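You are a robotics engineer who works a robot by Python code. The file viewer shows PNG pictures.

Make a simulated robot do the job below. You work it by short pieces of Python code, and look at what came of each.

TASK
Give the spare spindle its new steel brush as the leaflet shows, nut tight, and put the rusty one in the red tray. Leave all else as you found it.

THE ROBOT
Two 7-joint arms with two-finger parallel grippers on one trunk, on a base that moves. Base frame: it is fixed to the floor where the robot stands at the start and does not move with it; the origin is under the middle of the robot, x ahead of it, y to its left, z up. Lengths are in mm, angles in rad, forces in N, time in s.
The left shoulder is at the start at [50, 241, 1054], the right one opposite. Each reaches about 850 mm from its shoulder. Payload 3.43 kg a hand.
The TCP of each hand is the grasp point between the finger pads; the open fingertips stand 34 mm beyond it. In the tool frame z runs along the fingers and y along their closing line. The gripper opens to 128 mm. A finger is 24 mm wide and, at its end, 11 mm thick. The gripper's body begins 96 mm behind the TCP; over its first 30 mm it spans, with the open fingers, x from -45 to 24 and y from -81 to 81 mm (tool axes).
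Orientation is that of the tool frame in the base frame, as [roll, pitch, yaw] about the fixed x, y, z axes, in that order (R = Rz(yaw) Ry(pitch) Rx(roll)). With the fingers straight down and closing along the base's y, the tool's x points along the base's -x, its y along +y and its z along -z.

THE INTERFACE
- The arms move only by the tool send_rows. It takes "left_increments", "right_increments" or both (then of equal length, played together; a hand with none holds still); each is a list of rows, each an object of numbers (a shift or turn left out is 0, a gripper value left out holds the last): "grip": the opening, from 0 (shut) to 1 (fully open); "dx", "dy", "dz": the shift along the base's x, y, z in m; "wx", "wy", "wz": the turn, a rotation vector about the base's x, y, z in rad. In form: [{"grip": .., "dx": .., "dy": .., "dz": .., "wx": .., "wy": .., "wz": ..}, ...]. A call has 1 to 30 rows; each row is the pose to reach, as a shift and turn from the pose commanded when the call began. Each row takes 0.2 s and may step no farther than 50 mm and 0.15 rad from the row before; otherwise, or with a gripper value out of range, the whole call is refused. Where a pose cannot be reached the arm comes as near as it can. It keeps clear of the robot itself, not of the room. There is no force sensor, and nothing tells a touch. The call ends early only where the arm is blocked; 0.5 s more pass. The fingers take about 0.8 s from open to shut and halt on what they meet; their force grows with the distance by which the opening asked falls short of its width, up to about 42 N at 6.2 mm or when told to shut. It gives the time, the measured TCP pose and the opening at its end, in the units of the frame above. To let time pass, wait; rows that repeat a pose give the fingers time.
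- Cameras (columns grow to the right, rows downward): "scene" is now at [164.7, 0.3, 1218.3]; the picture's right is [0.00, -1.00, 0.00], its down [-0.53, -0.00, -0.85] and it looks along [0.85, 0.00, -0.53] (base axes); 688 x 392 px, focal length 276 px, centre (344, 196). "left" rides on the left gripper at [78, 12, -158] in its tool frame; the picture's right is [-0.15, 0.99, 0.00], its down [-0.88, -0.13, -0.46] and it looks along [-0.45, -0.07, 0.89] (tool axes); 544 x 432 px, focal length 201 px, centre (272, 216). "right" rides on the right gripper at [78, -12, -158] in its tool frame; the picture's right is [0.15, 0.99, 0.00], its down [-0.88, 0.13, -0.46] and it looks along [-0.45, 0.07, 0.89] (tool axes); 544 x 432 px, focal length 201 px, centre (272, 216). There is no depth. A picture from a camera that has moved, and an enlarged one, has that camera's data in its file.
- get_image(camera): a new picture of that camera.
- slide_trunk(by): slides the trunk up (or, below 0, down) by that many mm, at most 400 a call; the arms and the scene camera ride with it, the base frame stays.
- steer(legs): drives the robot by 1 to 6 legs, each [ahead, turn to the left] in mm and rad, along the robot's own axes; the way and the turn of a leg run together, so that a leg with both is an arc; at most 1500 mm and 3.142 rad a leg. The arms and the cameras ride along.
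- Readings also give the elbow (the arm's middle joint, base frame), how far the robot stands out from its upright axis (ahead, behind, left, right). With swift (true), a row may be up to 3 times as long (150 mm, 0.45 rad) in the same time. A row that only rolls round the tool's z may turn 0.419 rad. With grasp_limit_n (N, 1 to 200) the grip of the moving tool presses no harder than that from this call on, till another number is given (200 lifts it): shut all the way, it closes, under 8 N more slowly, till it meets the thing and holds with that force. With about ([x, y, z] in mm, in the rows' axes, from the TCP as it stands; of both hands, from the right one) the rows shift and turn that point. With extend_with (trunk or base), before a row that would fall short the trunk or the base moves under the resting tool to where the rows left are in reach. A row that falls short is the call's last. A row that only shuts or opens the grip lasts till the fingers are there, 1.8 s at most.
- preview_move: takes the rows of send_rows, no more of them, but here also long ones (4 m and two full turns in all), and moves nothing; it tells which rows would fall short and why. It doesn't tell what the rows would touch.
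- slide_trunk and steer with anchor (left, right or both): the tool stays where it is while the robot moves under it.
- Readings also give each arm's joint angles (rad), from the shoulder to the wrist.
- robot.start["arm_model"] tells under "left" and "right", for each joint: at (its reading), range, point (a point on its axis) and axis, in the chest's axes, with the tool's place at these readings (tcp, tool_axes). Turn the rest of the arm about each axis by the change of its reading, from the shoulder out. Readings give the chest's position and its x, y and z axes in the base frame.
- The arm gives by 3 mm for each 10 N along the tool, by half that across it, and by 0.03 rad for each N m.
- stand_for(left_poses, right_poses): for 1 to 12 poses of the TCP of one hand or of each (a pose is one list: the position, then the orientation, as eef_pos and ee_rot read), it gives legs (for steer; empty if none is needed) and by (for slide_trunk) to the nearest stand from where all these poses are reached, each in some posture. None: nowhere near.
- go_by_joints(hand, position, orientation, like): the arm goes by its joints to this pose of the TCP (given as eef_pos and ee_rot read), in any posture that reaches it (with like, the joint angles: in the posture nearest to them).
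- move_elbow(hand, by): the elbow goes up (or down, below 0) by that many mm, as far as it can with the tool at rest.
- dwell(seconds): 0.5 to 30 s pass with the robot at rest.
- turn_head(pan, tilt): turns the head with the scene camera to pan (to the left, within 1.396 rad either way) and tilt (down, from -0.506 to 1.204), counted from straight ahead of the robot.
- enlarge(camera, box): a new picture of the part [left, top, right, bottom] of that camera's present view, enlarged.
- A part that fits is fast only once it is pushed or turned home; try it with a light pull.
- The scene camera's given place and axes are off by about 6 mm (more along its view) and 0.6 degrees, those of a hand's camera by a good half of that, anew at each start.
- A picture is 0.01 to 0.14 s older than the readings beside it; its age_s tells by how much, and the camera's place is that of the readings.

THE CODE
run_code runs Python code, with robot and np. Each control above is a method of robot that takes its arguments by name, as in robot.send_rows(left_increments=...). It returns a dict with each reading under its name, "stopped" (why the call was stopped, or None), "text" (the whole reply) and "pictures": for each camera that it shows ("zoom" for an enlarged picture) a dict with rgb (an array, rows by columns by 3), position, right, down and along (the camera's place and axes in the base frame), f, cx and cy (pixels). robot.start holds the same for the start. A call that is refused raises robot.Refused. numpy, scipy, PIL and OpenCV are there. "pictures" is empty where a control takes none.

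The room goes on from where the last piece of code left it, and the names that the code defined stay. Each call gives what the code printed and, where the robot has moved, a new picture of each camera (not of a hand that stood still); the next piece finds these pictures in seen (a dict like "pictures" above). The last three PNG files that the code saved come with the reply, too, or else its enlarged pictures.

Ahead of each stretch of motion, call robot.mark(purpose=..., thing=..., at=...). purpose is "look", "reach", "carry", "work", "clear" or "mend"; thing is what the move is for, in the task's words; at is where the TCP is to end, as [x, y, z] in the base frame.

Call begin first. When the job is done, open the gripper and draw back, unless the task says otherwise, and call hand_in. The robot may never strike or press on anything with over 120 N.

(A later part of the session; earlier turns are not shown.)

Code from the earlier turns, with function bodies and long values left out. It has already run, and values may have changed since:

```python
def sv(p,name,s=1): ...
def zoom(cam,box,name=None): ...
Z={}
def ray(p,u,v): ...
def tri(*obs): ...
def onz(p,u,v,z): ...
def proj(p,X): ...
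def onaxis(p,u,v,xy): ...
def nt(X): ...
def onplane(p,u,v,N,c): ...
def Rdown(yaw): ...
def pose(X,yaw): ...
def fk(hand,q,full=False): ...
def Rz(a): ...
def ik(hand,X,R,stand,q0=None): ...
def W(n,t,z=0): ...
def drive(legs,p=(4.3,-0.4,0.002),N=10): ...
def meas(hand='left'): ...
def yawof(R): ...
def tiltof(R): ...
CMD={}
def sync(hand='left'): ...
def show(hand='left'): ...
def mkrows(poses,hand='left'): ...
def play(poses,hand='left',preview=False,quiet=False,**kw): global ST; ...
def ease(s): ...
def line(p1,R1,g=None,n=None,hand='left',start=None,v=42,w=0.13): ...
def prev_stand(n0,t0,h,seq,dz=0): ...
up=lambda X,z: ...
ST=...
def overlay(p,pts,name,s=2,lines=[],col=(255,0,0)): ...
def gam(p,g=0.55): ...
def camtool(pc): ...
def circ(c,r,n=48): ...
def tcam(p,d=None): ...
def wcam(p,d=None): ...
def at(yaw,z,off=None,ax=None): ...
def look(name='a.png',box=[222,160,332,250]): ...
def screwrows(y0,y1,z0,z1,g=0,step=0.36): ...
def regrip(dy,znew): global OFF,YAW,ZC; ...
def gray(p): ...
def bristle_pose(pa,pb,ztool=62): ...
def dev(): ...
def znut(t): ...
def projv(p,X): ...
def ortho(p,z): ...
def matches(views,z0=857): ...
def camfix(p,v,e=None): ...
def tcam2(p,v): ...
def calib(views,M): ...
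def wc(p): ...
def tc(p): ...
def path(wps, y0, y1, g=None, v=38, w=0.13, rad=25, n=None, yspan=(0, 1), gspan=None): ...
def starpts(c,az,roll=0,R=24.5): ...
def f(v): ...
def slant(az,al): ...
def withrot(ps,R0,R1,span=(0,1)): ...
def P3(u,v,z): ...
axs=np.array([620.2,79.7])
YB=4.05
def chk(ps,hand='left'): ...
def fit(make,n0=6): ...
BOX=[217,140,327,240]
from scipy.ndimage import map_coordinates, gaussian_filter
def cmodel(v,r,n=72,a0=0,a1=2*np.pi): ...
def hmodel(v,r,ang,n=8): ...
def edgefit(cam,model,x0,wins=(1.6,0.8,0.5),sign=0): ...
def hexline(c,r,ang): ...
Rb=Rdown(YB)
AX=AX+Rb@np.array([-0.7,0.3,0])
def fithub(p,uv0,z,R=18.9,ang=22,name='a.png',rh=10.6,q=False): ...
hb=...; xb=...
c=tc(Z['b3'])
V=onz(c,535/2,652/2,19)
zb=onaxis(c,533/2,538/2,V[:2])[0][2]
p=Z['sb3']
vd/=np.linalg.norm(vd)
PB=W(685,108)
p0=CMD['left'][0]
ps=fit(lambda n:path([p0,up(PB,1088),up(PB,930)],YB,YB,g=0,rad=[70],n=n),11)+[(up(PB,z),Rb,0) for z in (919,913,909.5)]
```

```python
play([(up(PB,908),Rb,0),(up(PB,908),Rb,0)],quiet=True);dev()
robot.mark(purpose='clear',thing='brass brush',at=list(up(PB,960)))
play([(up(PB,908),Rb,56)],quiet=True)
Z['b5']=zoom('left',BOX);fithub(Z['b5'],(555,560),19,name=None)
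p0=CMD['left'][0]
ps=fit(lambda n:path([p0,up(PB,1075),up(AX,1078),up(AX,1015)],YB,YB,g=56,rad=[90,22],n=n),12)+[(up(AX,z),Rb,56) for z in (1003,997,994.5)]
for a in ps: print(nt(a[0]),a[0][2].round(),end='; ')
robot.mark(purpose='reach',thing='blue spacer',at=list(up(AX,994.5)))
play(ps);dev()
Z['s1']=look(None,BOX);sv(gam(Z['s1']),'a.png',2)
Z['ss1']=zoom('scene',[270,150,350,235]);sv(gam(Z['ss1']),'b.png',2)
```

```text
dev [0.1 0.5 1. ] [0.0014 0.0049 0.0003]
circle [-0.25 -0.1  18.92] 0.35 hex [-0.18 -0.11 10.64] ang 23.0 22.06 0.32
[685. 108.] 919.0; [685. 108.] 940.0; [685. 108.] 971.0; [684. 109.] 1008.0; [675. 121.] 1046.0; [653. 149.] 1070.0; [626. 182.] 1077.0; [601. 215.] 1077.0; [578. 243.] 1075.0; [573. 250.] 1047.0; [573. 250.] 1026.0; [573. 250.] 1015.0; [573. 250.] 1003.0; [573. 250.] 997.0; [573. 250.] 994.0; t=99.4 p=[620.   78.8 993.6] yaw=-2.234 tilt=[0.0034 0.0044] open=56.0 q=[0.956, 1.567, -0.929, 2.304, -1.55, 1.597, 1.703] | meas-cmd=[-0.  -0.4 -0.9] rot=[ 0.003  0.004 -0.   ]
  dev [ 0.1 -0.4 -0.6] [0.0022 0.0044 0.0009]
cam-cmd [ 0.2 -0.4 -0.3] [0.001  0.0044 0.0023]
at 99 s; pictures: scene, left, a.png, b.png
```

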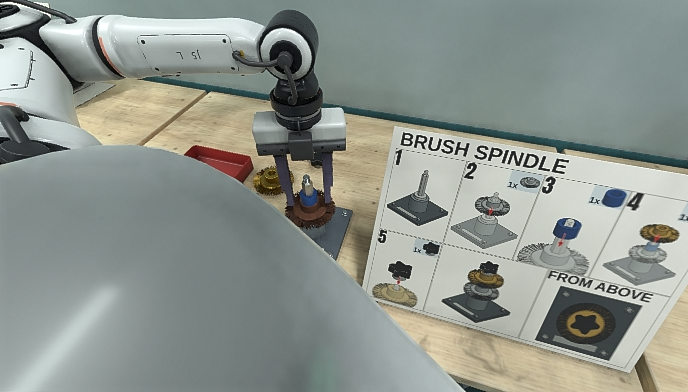

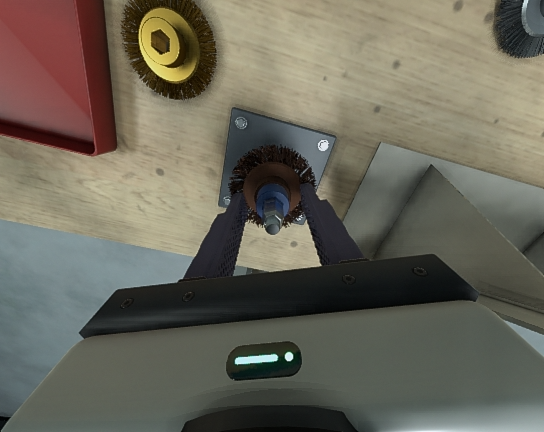

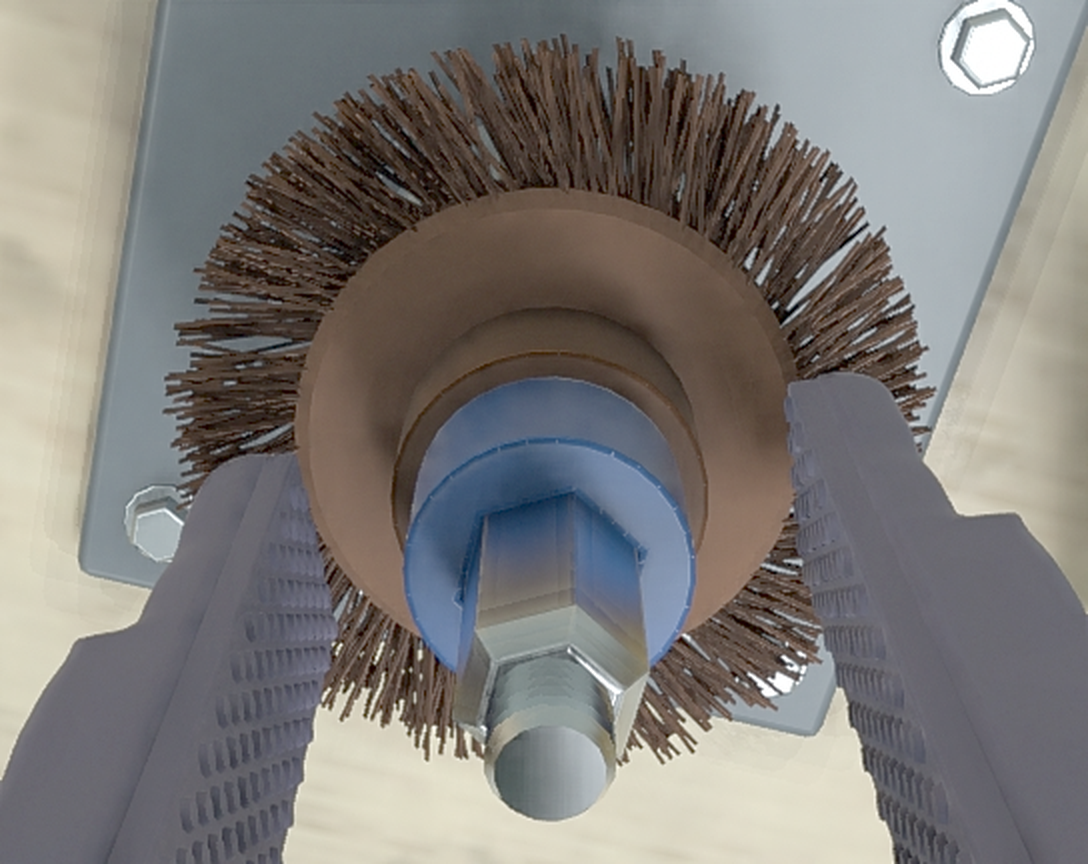

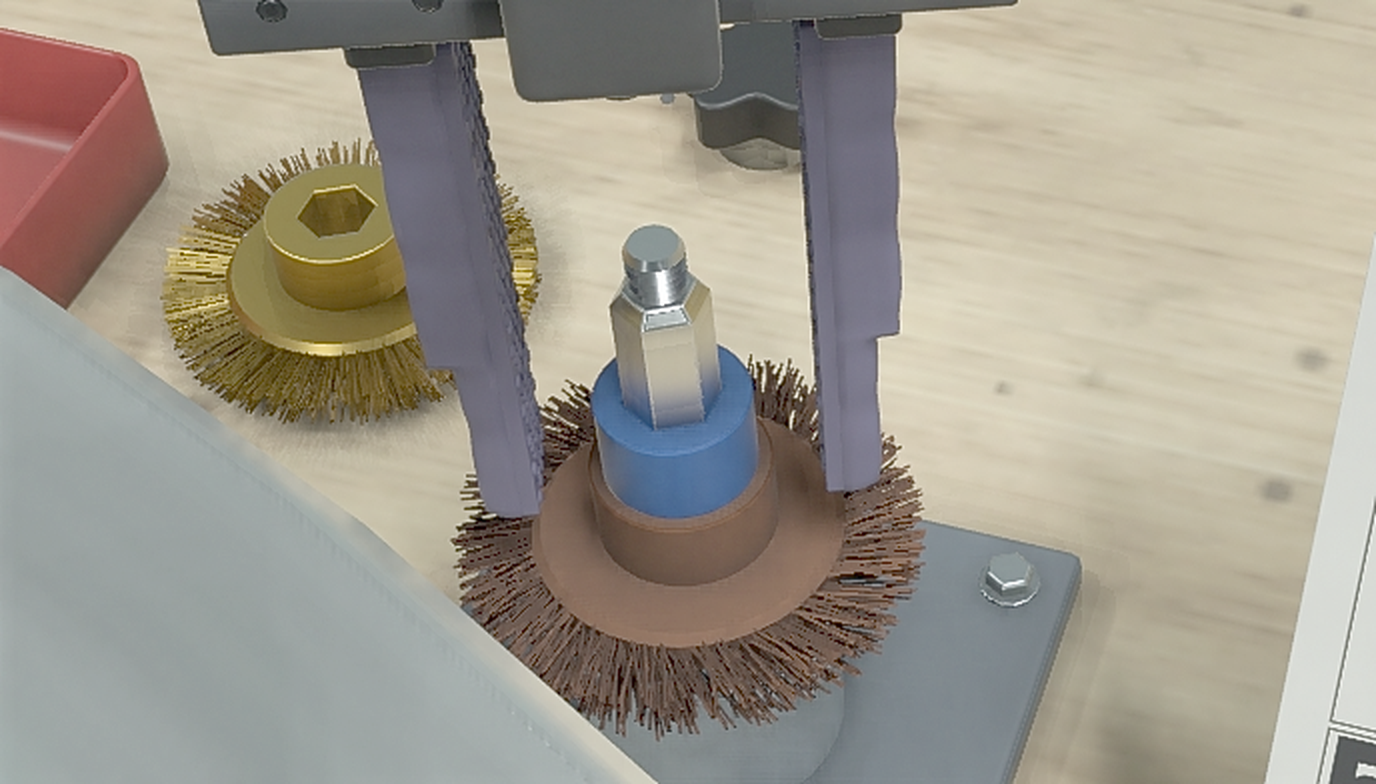

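```python
def fitarc(p,uv0,z,R,a0=-2.2,a1=2.2):
    c=tc(p);c0=onz(c,uv0[0]/2,uv0[1]/2,z)
    x,e=edgefit(c,lambda v:cmodel([v[0],v[1],z],v[2],60,a0,a1),[c0[0],c0[1],R],wins=(1.5,0.8,0.5));print('arc',x.round(2),round(e,2));return x
x=fitarc(Z['s1'],(550,572),17.5,16)
xs=fitarc(Z['s1'],(549,772),-24.5,5,-np.pi,np.pi)
AX=AX+Rb@np.array([0,np.clip(x[1],-1,1),0]);print(AX)
play([(up(AX,994.5),Rb,42),(up(AX,994.5),Rb,0)]);dev()
Z['s2']=zoom('left',BOX);x=fitarc(Z['s2'],(555,572),17.5,16)
robot.mark(purpose='carry',thing='blue spacer',at=list(W(705,262,897)))
play([(up(AX,z),Rb,0) for z in (998,1007,1021,1038,1054,1066,1072)]);dev()
Z['s3']=look(None,BOX);xsp,hsp=fithub(Z['s3'],(555,572),17.5,R=16,name='a.png')
Z['ss3']=zoom('scene',[265,130,355,235]);sv(gam(Z['ss3']),'b.png',2)
```

```text
arc [-0.63 -1.02 15.88] 0.3
arc [-0.75 -0.76  4.99] 0.14
[ 6.19217531e+02  7.97785340e+01 -8.57252759e-17]
t=100.8 p=[619.8  78.8 995.7] yaw=-2.234 tilt=[0.0022 0.0028] open=30.5 q=[0.956, 1.574, -0.927, 2.306, -1.548, 1.595, 1.7] | meas-cmd=[ 0.6 -1.   1.2] rot=[ 0.002  0.003 -0.   ]
  dev [ 1.5 -0.4  0.4] [0.0006 0.0023 0.0009]
arc [-0.25  0.15 15.83] 0.36
t=102.6 p=[ 619.2   78.7 1072.5] yaw=-2.234 tilt=[-0.0012  0.0017] open=30.5 q=[1.101, 1.518, -0.763, 2.262, -1.365, 1.848, 1.731] | meas-cmd=[-0.  -1.1  0.5] rot=[-0.001  0.002 -0.   ]
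  dev [ 0.  -1.1 -0.3] [-0.0015  0.0023  0.0003]
cam-cmd [ 0.  -1.1 -1. ] [-0.0018  0.003   0.0011]
circle [-0.45 -0.09 16.04] 0.29 hex [-0.65 -0.31 10.43] ang 21.0 21.55 0.35
at 103 s; pictures: scene, left, a.png, b.png
```

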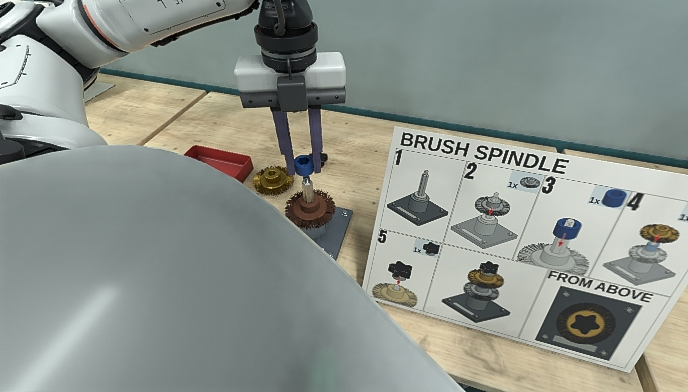

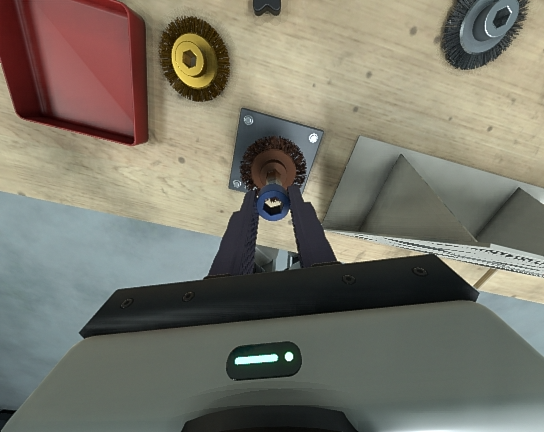

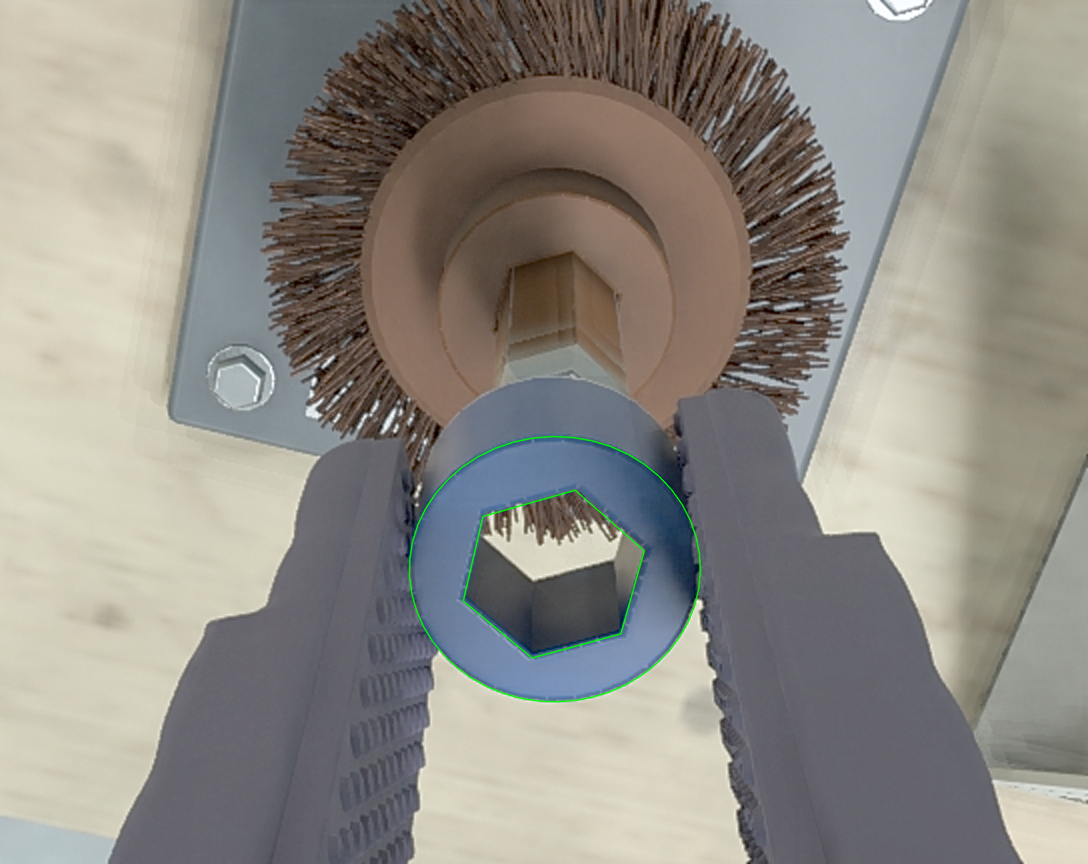

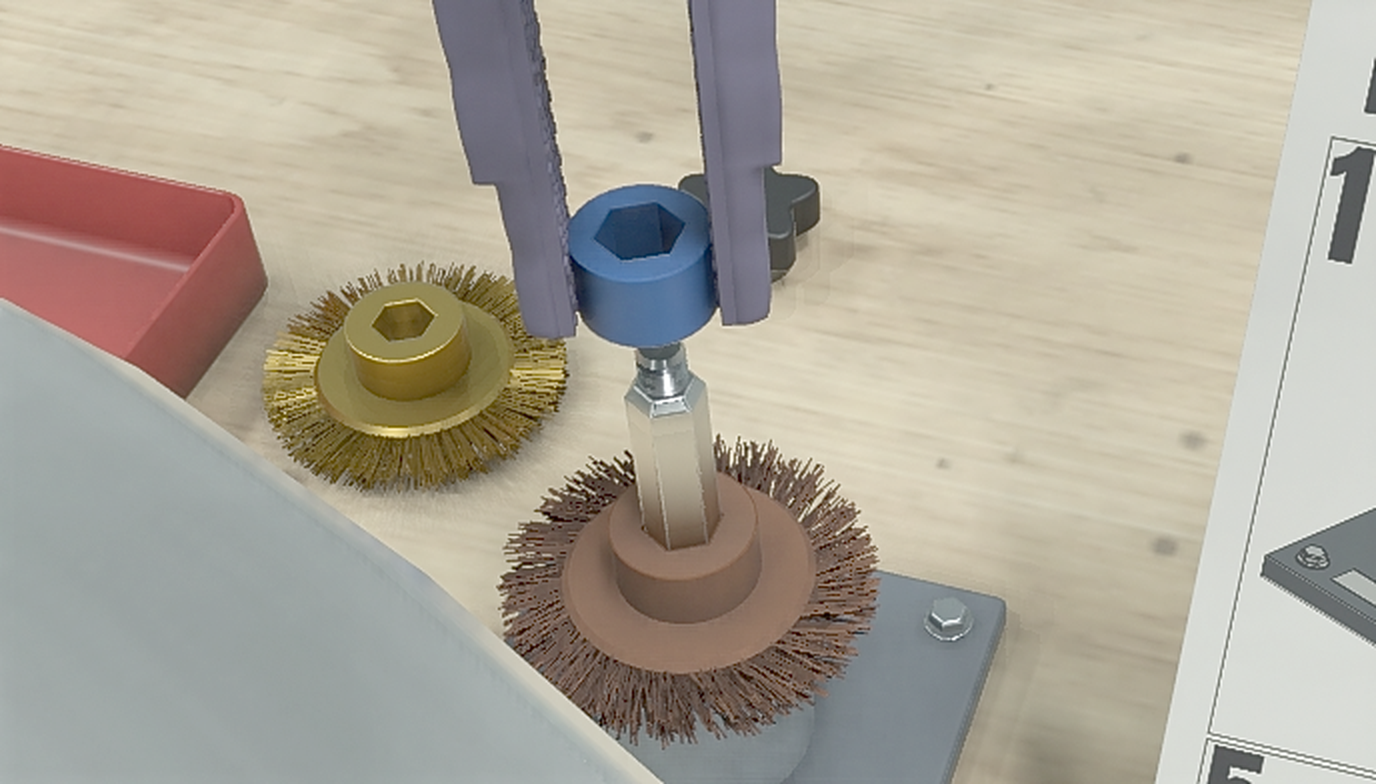

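```python
SPREF=dict(ax=AX.copy(),x=xsp,h=hsp,zseat=994.5)
PS=W(708,268);p0=CMD['left'][0]
ps=fit(lambda n:path([p0,up(PS,1075),up(PS,916)],YB,YB,g=0,rad=[65],n=n),10)+[(up(PS,z),Rb,0) for z in (905,899,896,895.3)]
play(ps);dev()
Z['s4']=zoom('left',BOX);fithub(Z['s4'],(555,572),17.5,R=16,name='a.png')
```

```text
t=105.6 p=[745.3 133.2 894.2] yaw=-2.234 tilt=[0.     0.0033] open=30.5 q=[0.819, 1.229, -0.932, 1.709, -1.812, 1.525, 1.377] | meas-cmd=[ 0.1  0.  -1.1] rot=[ 0.     0.003 -0.   ]
  dev [-0.1  0.3 -0.5] [-0.0002  0.0039  0.0002]
circle [-0.75  0.   15.81] 0.46 hex [-0.73 -0.23 10.61] ang 22.25 22.48 0.28
at 106 s; pictures: scene, left, a.png
```

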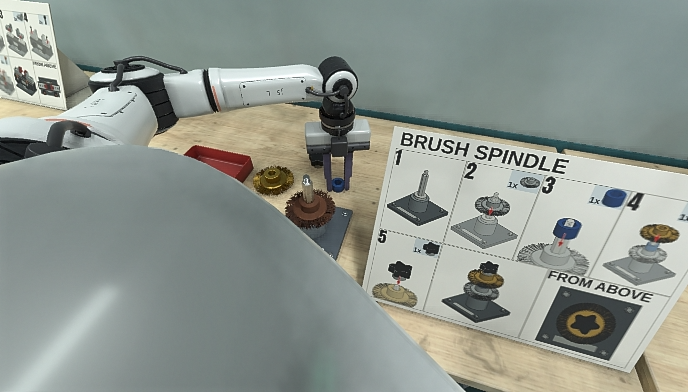

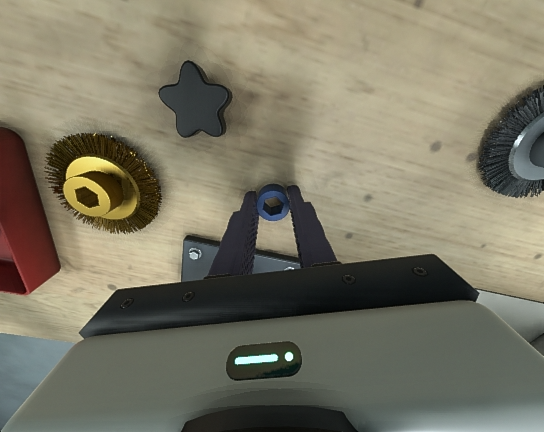

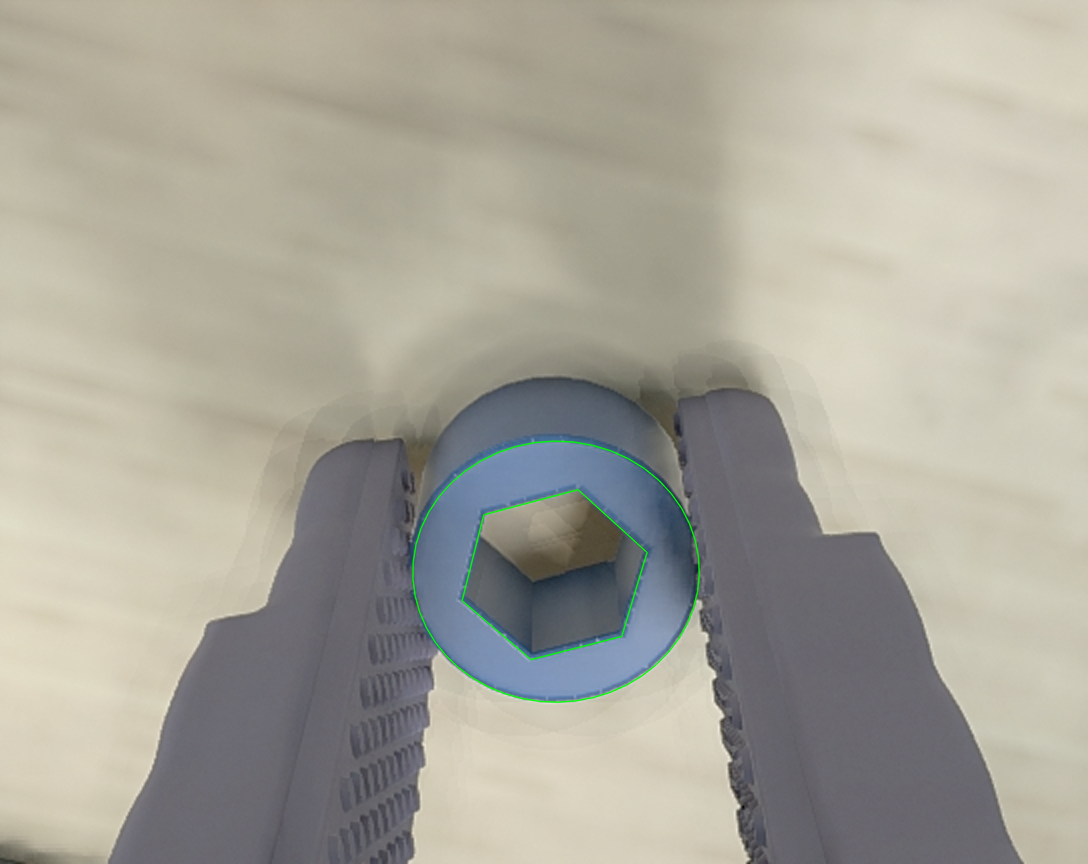

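```python
robot.mark(purpose='clear',thing='blue spacer',at=list(up(PS,950)))
play([(up(PS,895),Rb,56)],quiet=True)
Z['s5']=zoom('left',BOX);xs5,hs5=fithub(Z['s5'],(555,572),17.5,R=16,name=None)
p0=CMD['left'][0]
ps=fit(lambda n:path([p0,up(PS,1076),up(AX,1078),up(AX,997)],YB,YB,g=56,rad=[66,22],n=n),12)+[(up(AX,z),Rb,56) for z in (985,979,976)]
for a in ps: print(nt(a[0]),a[0][2].round(),end='; ')
robot.mark(purpose='reach',thing='rusty brush',at=list(up(AX,976)))
play(ps);dev()
Z['r1']=look(None,BOX);sv(gam(Z['r1']),'a.png',2)
x=fitarc(Z['r1'],(555,562),19,18.9,-2.0,2.0)
Z['sr1']=zoom('scene',[270,160,350,245]);sv(gam(Z['sr1']),'b.png',2)
```

```text
circle [-0.76 -0.15 15.87] 0.41 hex [-0.71 -0.24 10.57] ang 22.5 22.77 0.27
[708. 268.] 906.0; [708. 268.] 927.0; [708. 268.] 957.0; [708. 268.] 994.0; [705. 268.] 1035.0; [680. 264.] 1068.0; [639. 258.] 1077.0; [599. 253.] 1078.0; [573. 249.] 1059.0; [572. 249.] 1029.0; [572. 249.] 1008.0; [572. 249.] 997.0; [572. 249.] 985.0; [572. 249.] 979.0; [572. 249.] 976.0; t=109.7 p=[619.7  79.  976.9] yaw=-2.234 tilt=[-0.0012  0.0017] open=56.5 q=[0.867, 1.576, -0.913, 2.306, -1.597, 1.538, 1.7] | meas-cmd=[ 0.5 -0.8  0.9] rot=[-0.001  0.002 -0.   ]
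  dev [0.1 0.1 0.3] [-0.0002  0.0016  0.0013]
cam-cmd [-0.3  0.9 -0.3] [0.0008 0.0015 0.0031]
arc [-0.82  0.7  19.04] 0.58
at 110 s; pictures: scene, left, a.png, b.png
```

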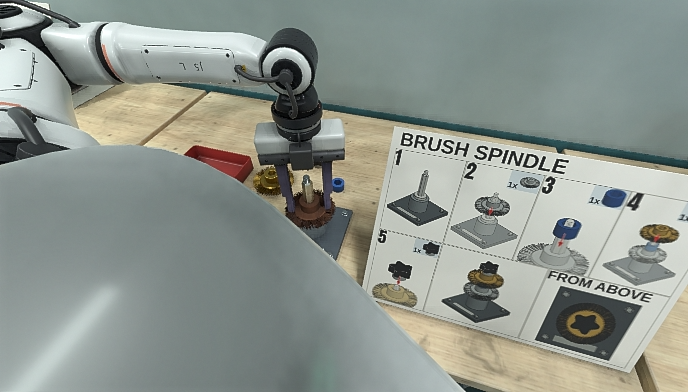

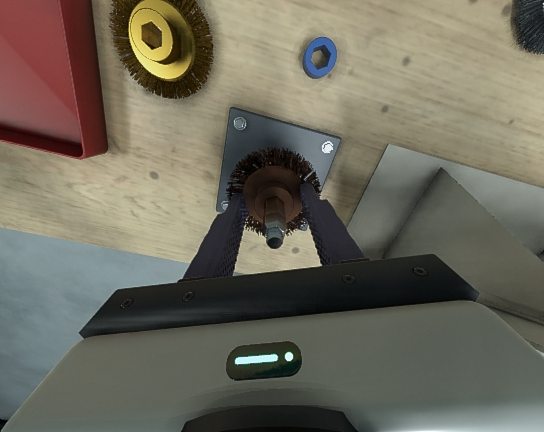

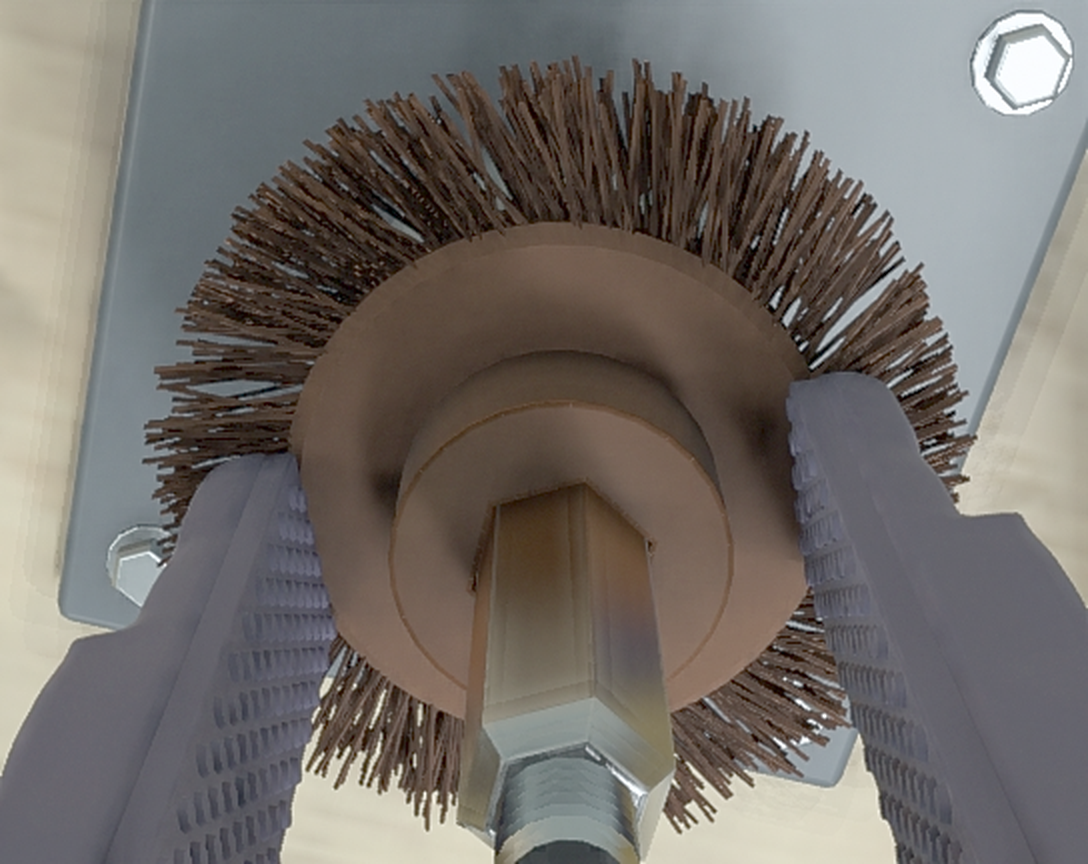

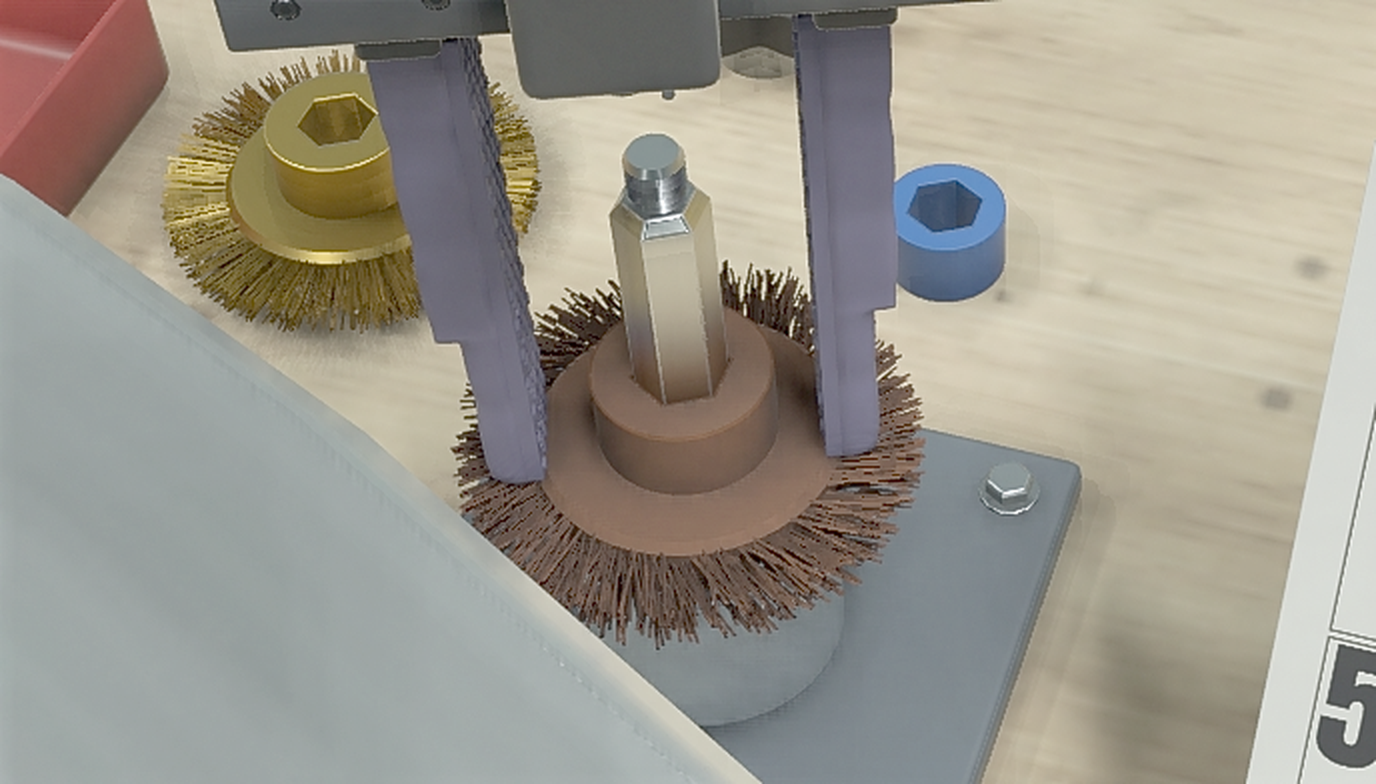

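```python
AX=np.array([619.6,79.5,0])
play([(up(AX,976),Rb,46),(up(AX,976),Rb,0)]);dev()
Z['r2']=zoom('left',BOX);x=fitarc(Z['r2'],(555,562),19,18.9,-2.0,2.0)
robot.mark(purpose='carry',thing='rusty brush',at=[521,376,915])
play([(up(AX,z),Rb,0) for z in (979,985)]);d,w=dev()
if d[2]>-3 and ST['left_opening']>33:
    play([(up(AX,z),Rb,0) for z in (992,1005,1022,1040,1057,1071,1081,1085)]);dev()
Z['r3']=look(None,BOX);xr,hr=fithub(Z['r3'],(555,562),19,name='a.png')
Z['sr3']=zoom('scene',[265,130,355,235]);sv(gam(Z['sr3']),'b.png',2)
```

```text
t=110.9 p=[620.   78.7 977. ] yaw=-2.231 tilt=[0.001  0.0013] open=37.1 q=[0.869, 1.574, -0.913, 2.306, -1.597, 1.538, 1.702] | meas-cmd=[ 0.4 -0.8  1. ] rot=[0.001 0.001 0.003]
  dev [0.  0.  0.4] [0.0008 0.001  0.003 ]
arc [-1.21 -0.71 19.57] 0.36
t=111.8 p=[619.6  79.3 984.9] yaw=-2.233 tilt=[0.0008 0.0027] open=37.1 q=[0.885, 1.576, -0.894, 2.307, -1.573, 1.564, 1.702] | meas-cmd=[ 0.  -0.2 -0.1] rot=[0.001 0.003 0.001]
  dev [-0.6 -0.4  0.5] [-0.0006  0.0022  0.0013]
t=113.6 p=[ 619.6   80.9 1085.3] yaw=-2.230 tilt=[-0.0002  0.0047] open=37.1 q=[1.077, 1.496, -0.684, 2.246, -1.344, 1.901, 1.742] | meas-cmd=[0.  1.4 0.3] rot=[-0.     0.005  0.004]
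  dev [-0.2  0.9 -0.5] [-0.0002  0.0027  0.0025]
cam-cmd [-0.5  0.4 -1.4] [-0.0002  0.0007  0.0015]
circle [-0.73 -0.1  18.93] 0.36 hex [-0.34 -0.08 10.35] ang 22.25 22.84 0.15
at 114 s; pictures: scene, left, a.png, b.png
```

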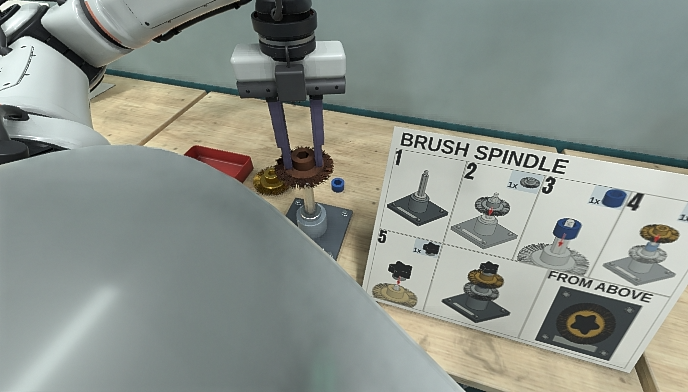

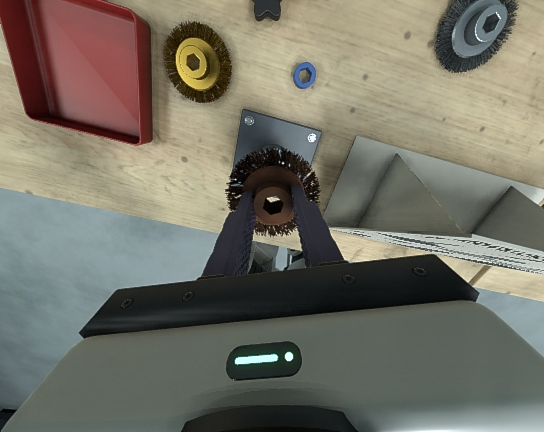

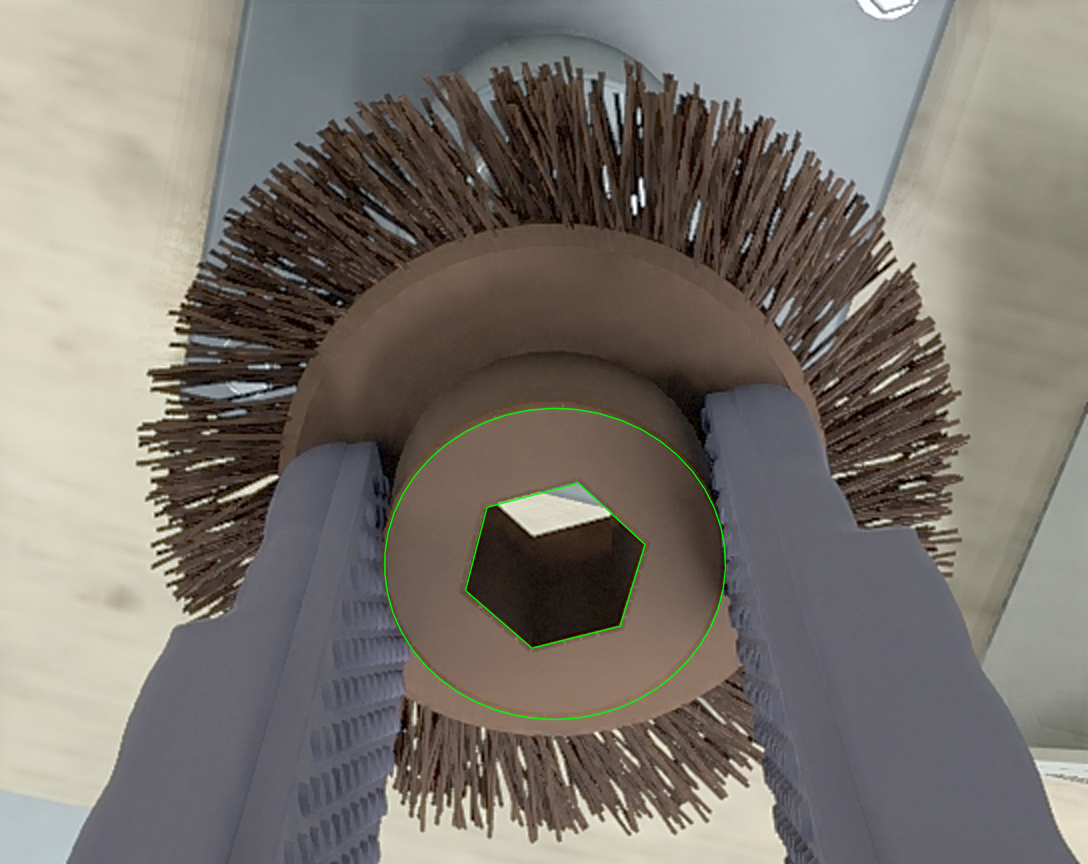

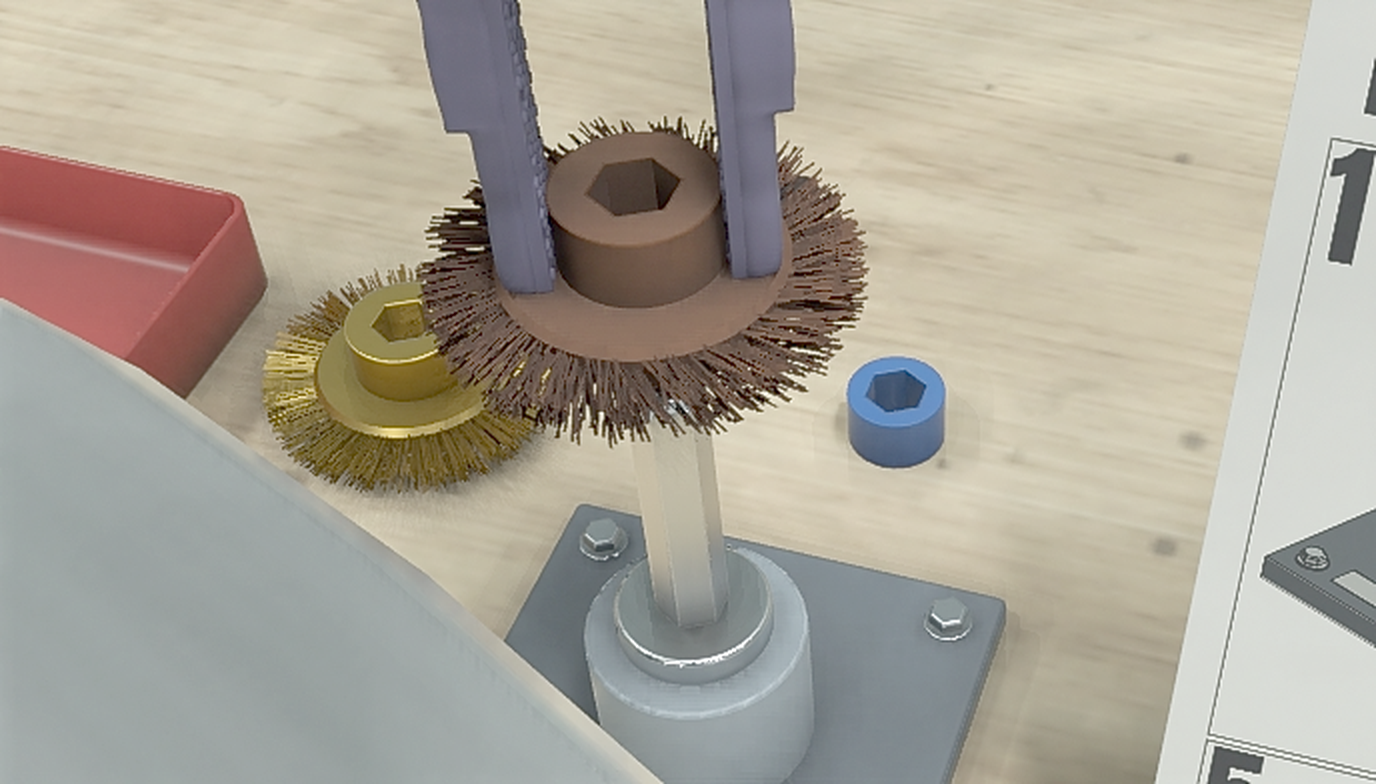

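```python
RUSTREF=dict(ax=AX.copy(),x=xr,h=hr,zseat=976)
S6=seen;c=wc(S6['left'])
C=[onz(c,u,v,898) for u,v in [(141,18),(142,141),(22,117)]];print(np.round(C))
PT=(C[0]+C[2])/2;print(PT,nt(PT))
assert np.linalg.norm(PT[:2]-[521,376])<15
PT=(PT+[521,376,898])/2;p0=CMD['left'][0]
ps=fit(lambda n:path([p0,p0+(up(PT,1085)-p0)*0.3,up(PT,1010),up(PT,935)],YB,YB,g=0,rad=[40,55],n=n),12)+[(up(PT,z),Rb,0) for z in (923,916,912.5)]
for a in ps: print(nt(a[0]),a[0][2].round(),end='; ')
play(ps,preview=True)
play(ps);dev()
Z['r4']=look(None,BOX);fithub(Z['r4'],(555,562),19,name='a.png')
```

```text
[[638. 329. 898.]
 [502. 258. 898.]
 [407. 407. 898.]]
[522.65071718 368.4243591  898.        ] [638. -48.]
[575. 240.] 1085.0; [579. 221.] 1085.0; [585. 194.] 1085.0; [592. 161.] 1082.0; [600. 125.] 1073.0; [608.  87.] 1059.0; [617.  48.] 1046.0; [625.  11.] 1032.0; [633. -23.] 1017.0; [637. -45.] 991.0; [639. -51.] 965.0; [639. -52.] 945.0; [639. -52.] 935.0; [639. -52.] 923.0; [639. -52.] 916.0; [639. -52.] 912.0; every row is in reach
t=117.1 p=[522.  372.1 911.2] yaw=-2.230 tilt=[-0.0002  0.0047] open=37.1 q=[1.114, 2.016, -1.583, 1.662, -1.403, 1.133, 0.576] | meas-cmd=[ 0.2 -0.1 -1.3] rot=[-0.     0.005  0.004]
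  dev [ 0.1  0.8 -0.4] [-0.0002  0.0033  0.0027]
cam-cmd [0.  1.7 0.4] [-0.0002  0.002   0.0017]
circle [-0.42 -0.1  19.11] 0.23 hex [-0.41 -0.09 10.32] ang 20.75 22.27 0.12
at 117 s; pictures: scene, left, a.png
```

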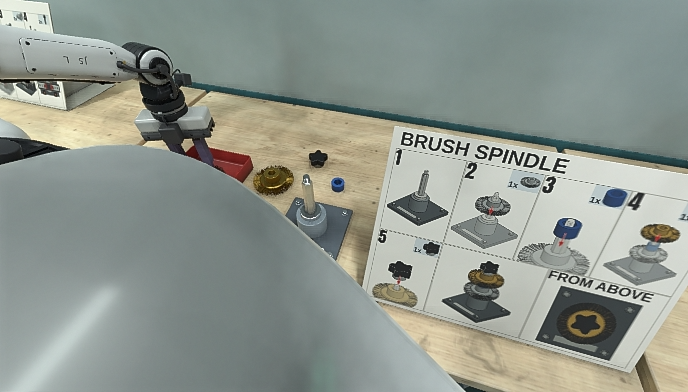

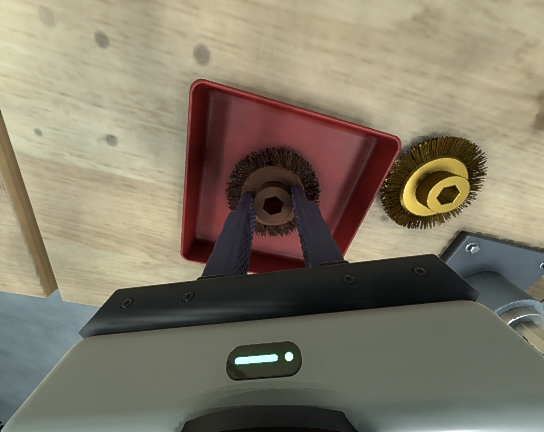

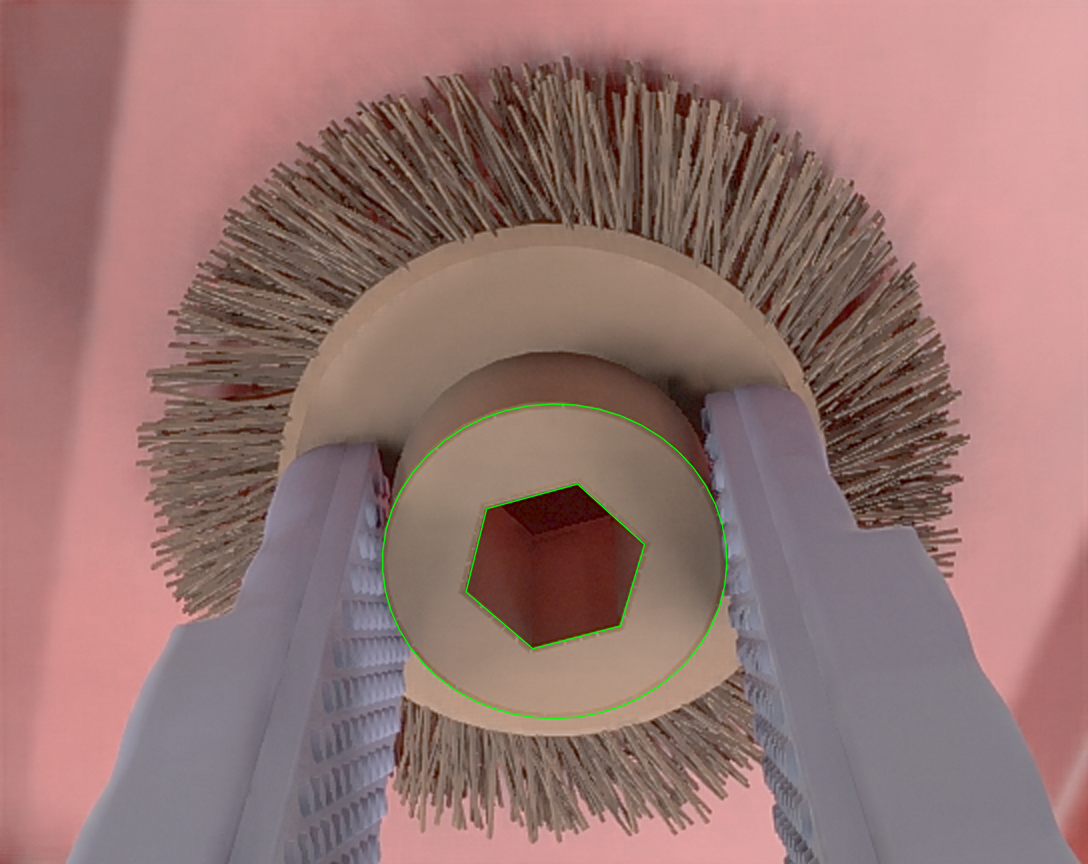

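```python
NB=onz(wc(Z['L2nb']),269.5,269,890.5);print(NB,nt(NB),tri((wc(Z['L2nb']),269.5,269),(wc(S6['left']),490,22.5)))
YN=YB+np.radians(4.8)
p0=up(PT,911)
ps=fit(lambda n:path([CMD['left'][0],up(PT,985),W(800,200,985),up(NB,975),up(NB,945)],YB,YN,g=66,rad=[30,110,25],n=n),12)
play(ps+[(up(NB,909),Rdown(YN),66)],preview=True)
play([(p0,Rb,0)],quiet=True)
robot.mark(purpose='clear',thing='rusty brush',at=list(up(PT,970)))
play([(p0,Rb,58)],quiet=True)
ps=fit(lambda n:path([p0,up(PT,985),W(800,200,985),up(NB,975),up(NB,945)],YB,YN,g=66,rad=[30,110,25],n=n),12)
for a in ps: print(nt(a[0]),a[0][2].round(),end='; ')
robot.mark(purpose='reach',thing='new steel brush',at=list(up(NB,909)))
play(ps);dev();print('elbow',nt(ST['left_elbow']),ST['left_elbow'][2])
Z['k1']=look(None,[217,125,327,225]);sv(gam(Z['k1']),'a.png',2)
```

```text
[951.00719137  -1.41474636 890.5       ] [816. 489.] (array([955.7,  -2.4, 883.2]), [1.1, 1.1])
every row is in reach
[639. -52.] 919.0; [639. -52.] 933.0; [639. -52.] 953.0; [643. -46.] 977.0; [658. -23.] 985.0; [676.   6.] 985.0; [695.  37.] 985.0; [717.  70.] 985.0; [739. 104.] 985.0; [760. 141.] 985.0; [778. 180.] 984.0; [792. 221.] 984.0; [801. 263.] 983.0; [805. 304.] 981.0; [808. 343.] 980.0; [810. 379.] 979.0; [811. 413.] 978.0; [813. 442.] 977.0; [814. 468.] 976.0; [815. 485.] 966.0; [816. 489.] 953.0; [816. 489.] 945.0; t=123.1 p=[950.9  -2.6 943.8] yaw=-2.150 tilt=[0.0036 0.0055] open=65.8 q=[1.393, 0.365, -1.19, 0.567, -1.927, 1.602, 1.218] | meas-cmd=[-0.1 -1.2 -1.2] rot=[ 0.004  0.006 -0.   ]
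  dev [-0.  -0.4 -0.7] [0.0024 0.0047 0.0005]
elbow [589. 297.] 1181.0
cam-cmd [ 0.   0.3 -0.3] [0.0013 0.0039 0.0012]
at 123 s; pictures: scene, left, a.png
```

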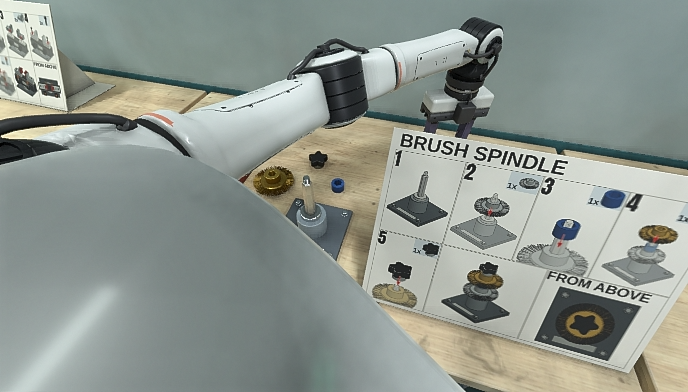

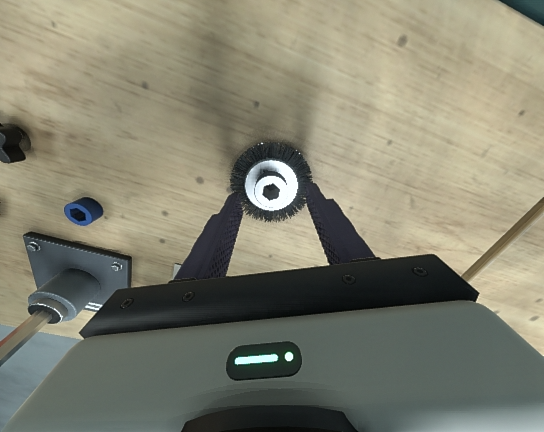

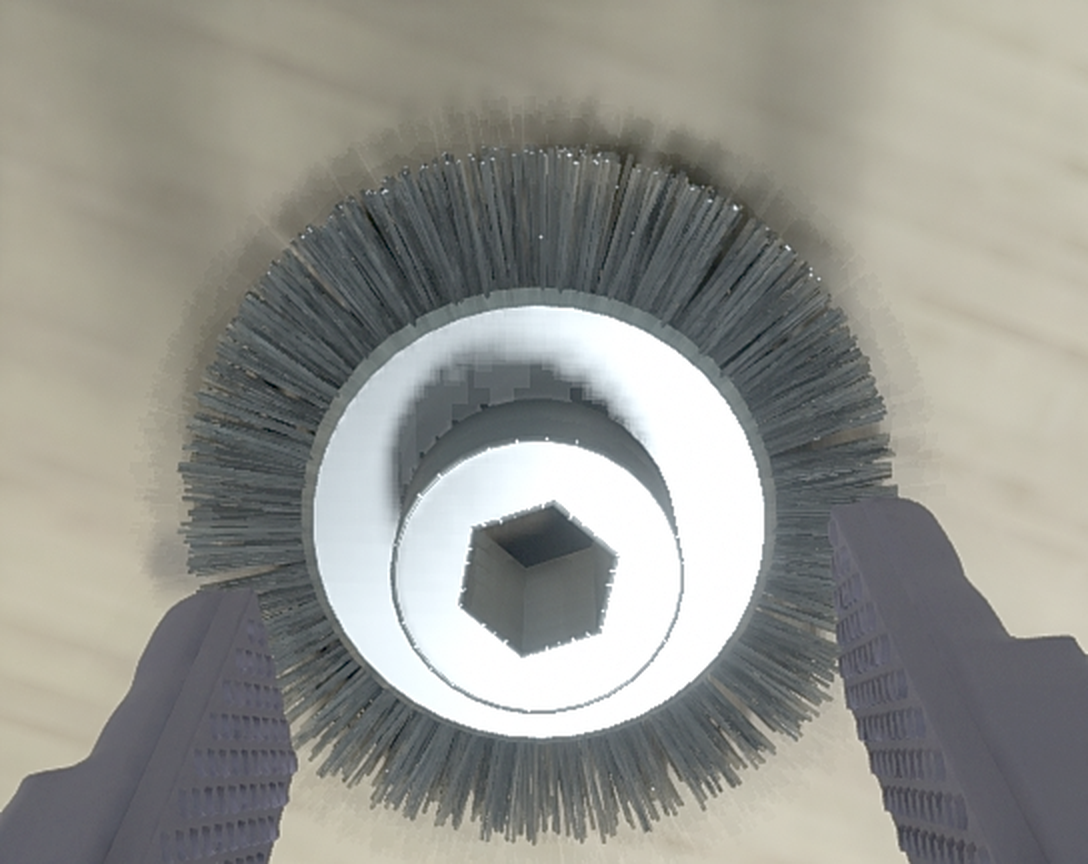

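```python
x,h=fithub(Z['k1'],(538,578),54.3,name='a.png')
```

```text
circle [ 0.15 -2.13 18.69] 0.32 hex [ 0.43 -1.84 10.92] ang 20.25 19.74 0.21
at 123 s; pictures: a.png
```

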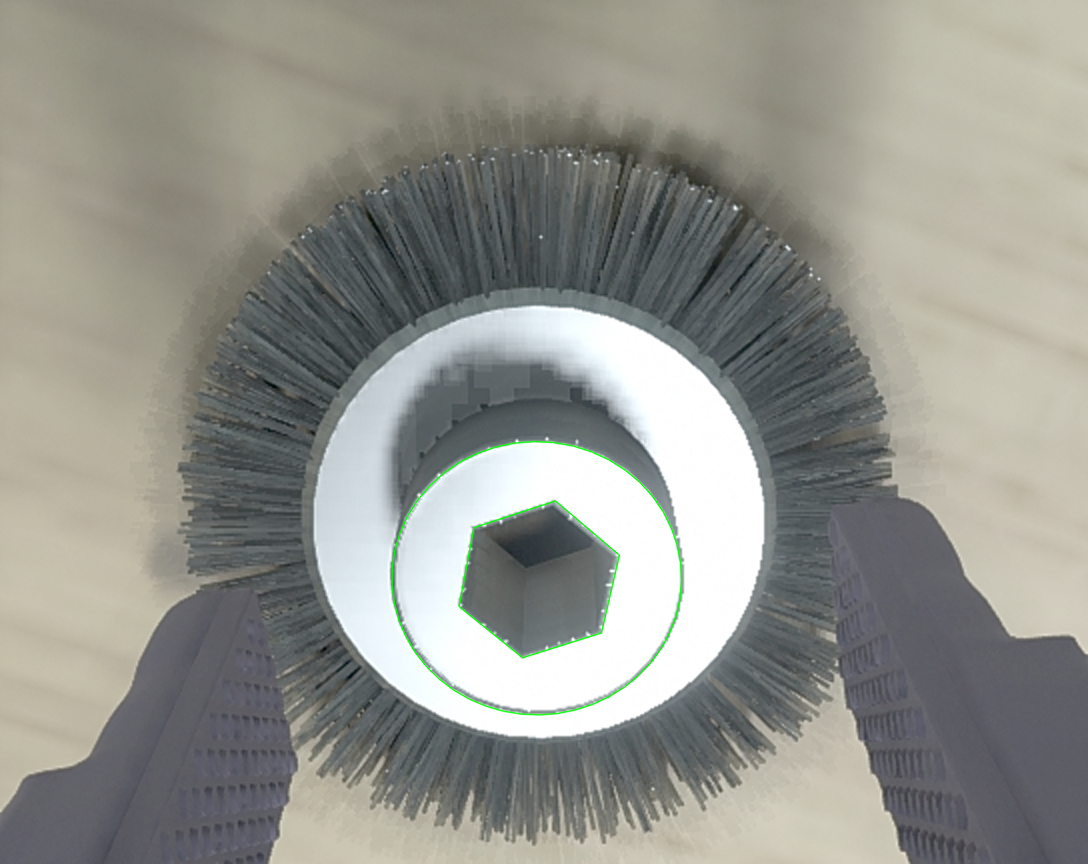

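```python
NB=NB+Rdown(YN)@np.array([0.7,-2.0,0]);YN+=np.radians(2.2);Rn=Rdown(YN)
ps=line(up(NB,909),Rn,g=54,n=4)+[(up(NB,909),Rn,46),(up(NB,909),Rn,0)]
play(ps);dev();print('elbow',nt(ST['left_elbow']),ST['left_elbow'][2])
Z['k2']=look(None,BOX);xk,hk=fithub(Z['k2'],(555,562),19,name='a.png')
```

```text
t=125.5 p=[9.502e+02 2.000e-01 9.089e+02] yaw=-2.105 tilt=[0.0025 0.0062] open=37.1 q=[1.342, 0.349, -1.197, 0.525, -1.932, 1.536, 1.239] | meas-cmd=[ 0.5 -0.1 -0.1] rot=[0.003 0.006 0.006]
  dev [ 0.2 -0.   0.1] [0.0031 0.0062 0.0056]
elbow [582. 301.] 1165.2
cam-cmd [-0.   0.   0.3] [0.0036 0.0062 0.0047]
circle [-0.81 -0.11 18.65] 0.45 hex [-0.74  0.04 10.71] ang 21.25 21.49 0.33
at 126 s; pictures: scene, left, a.png
```

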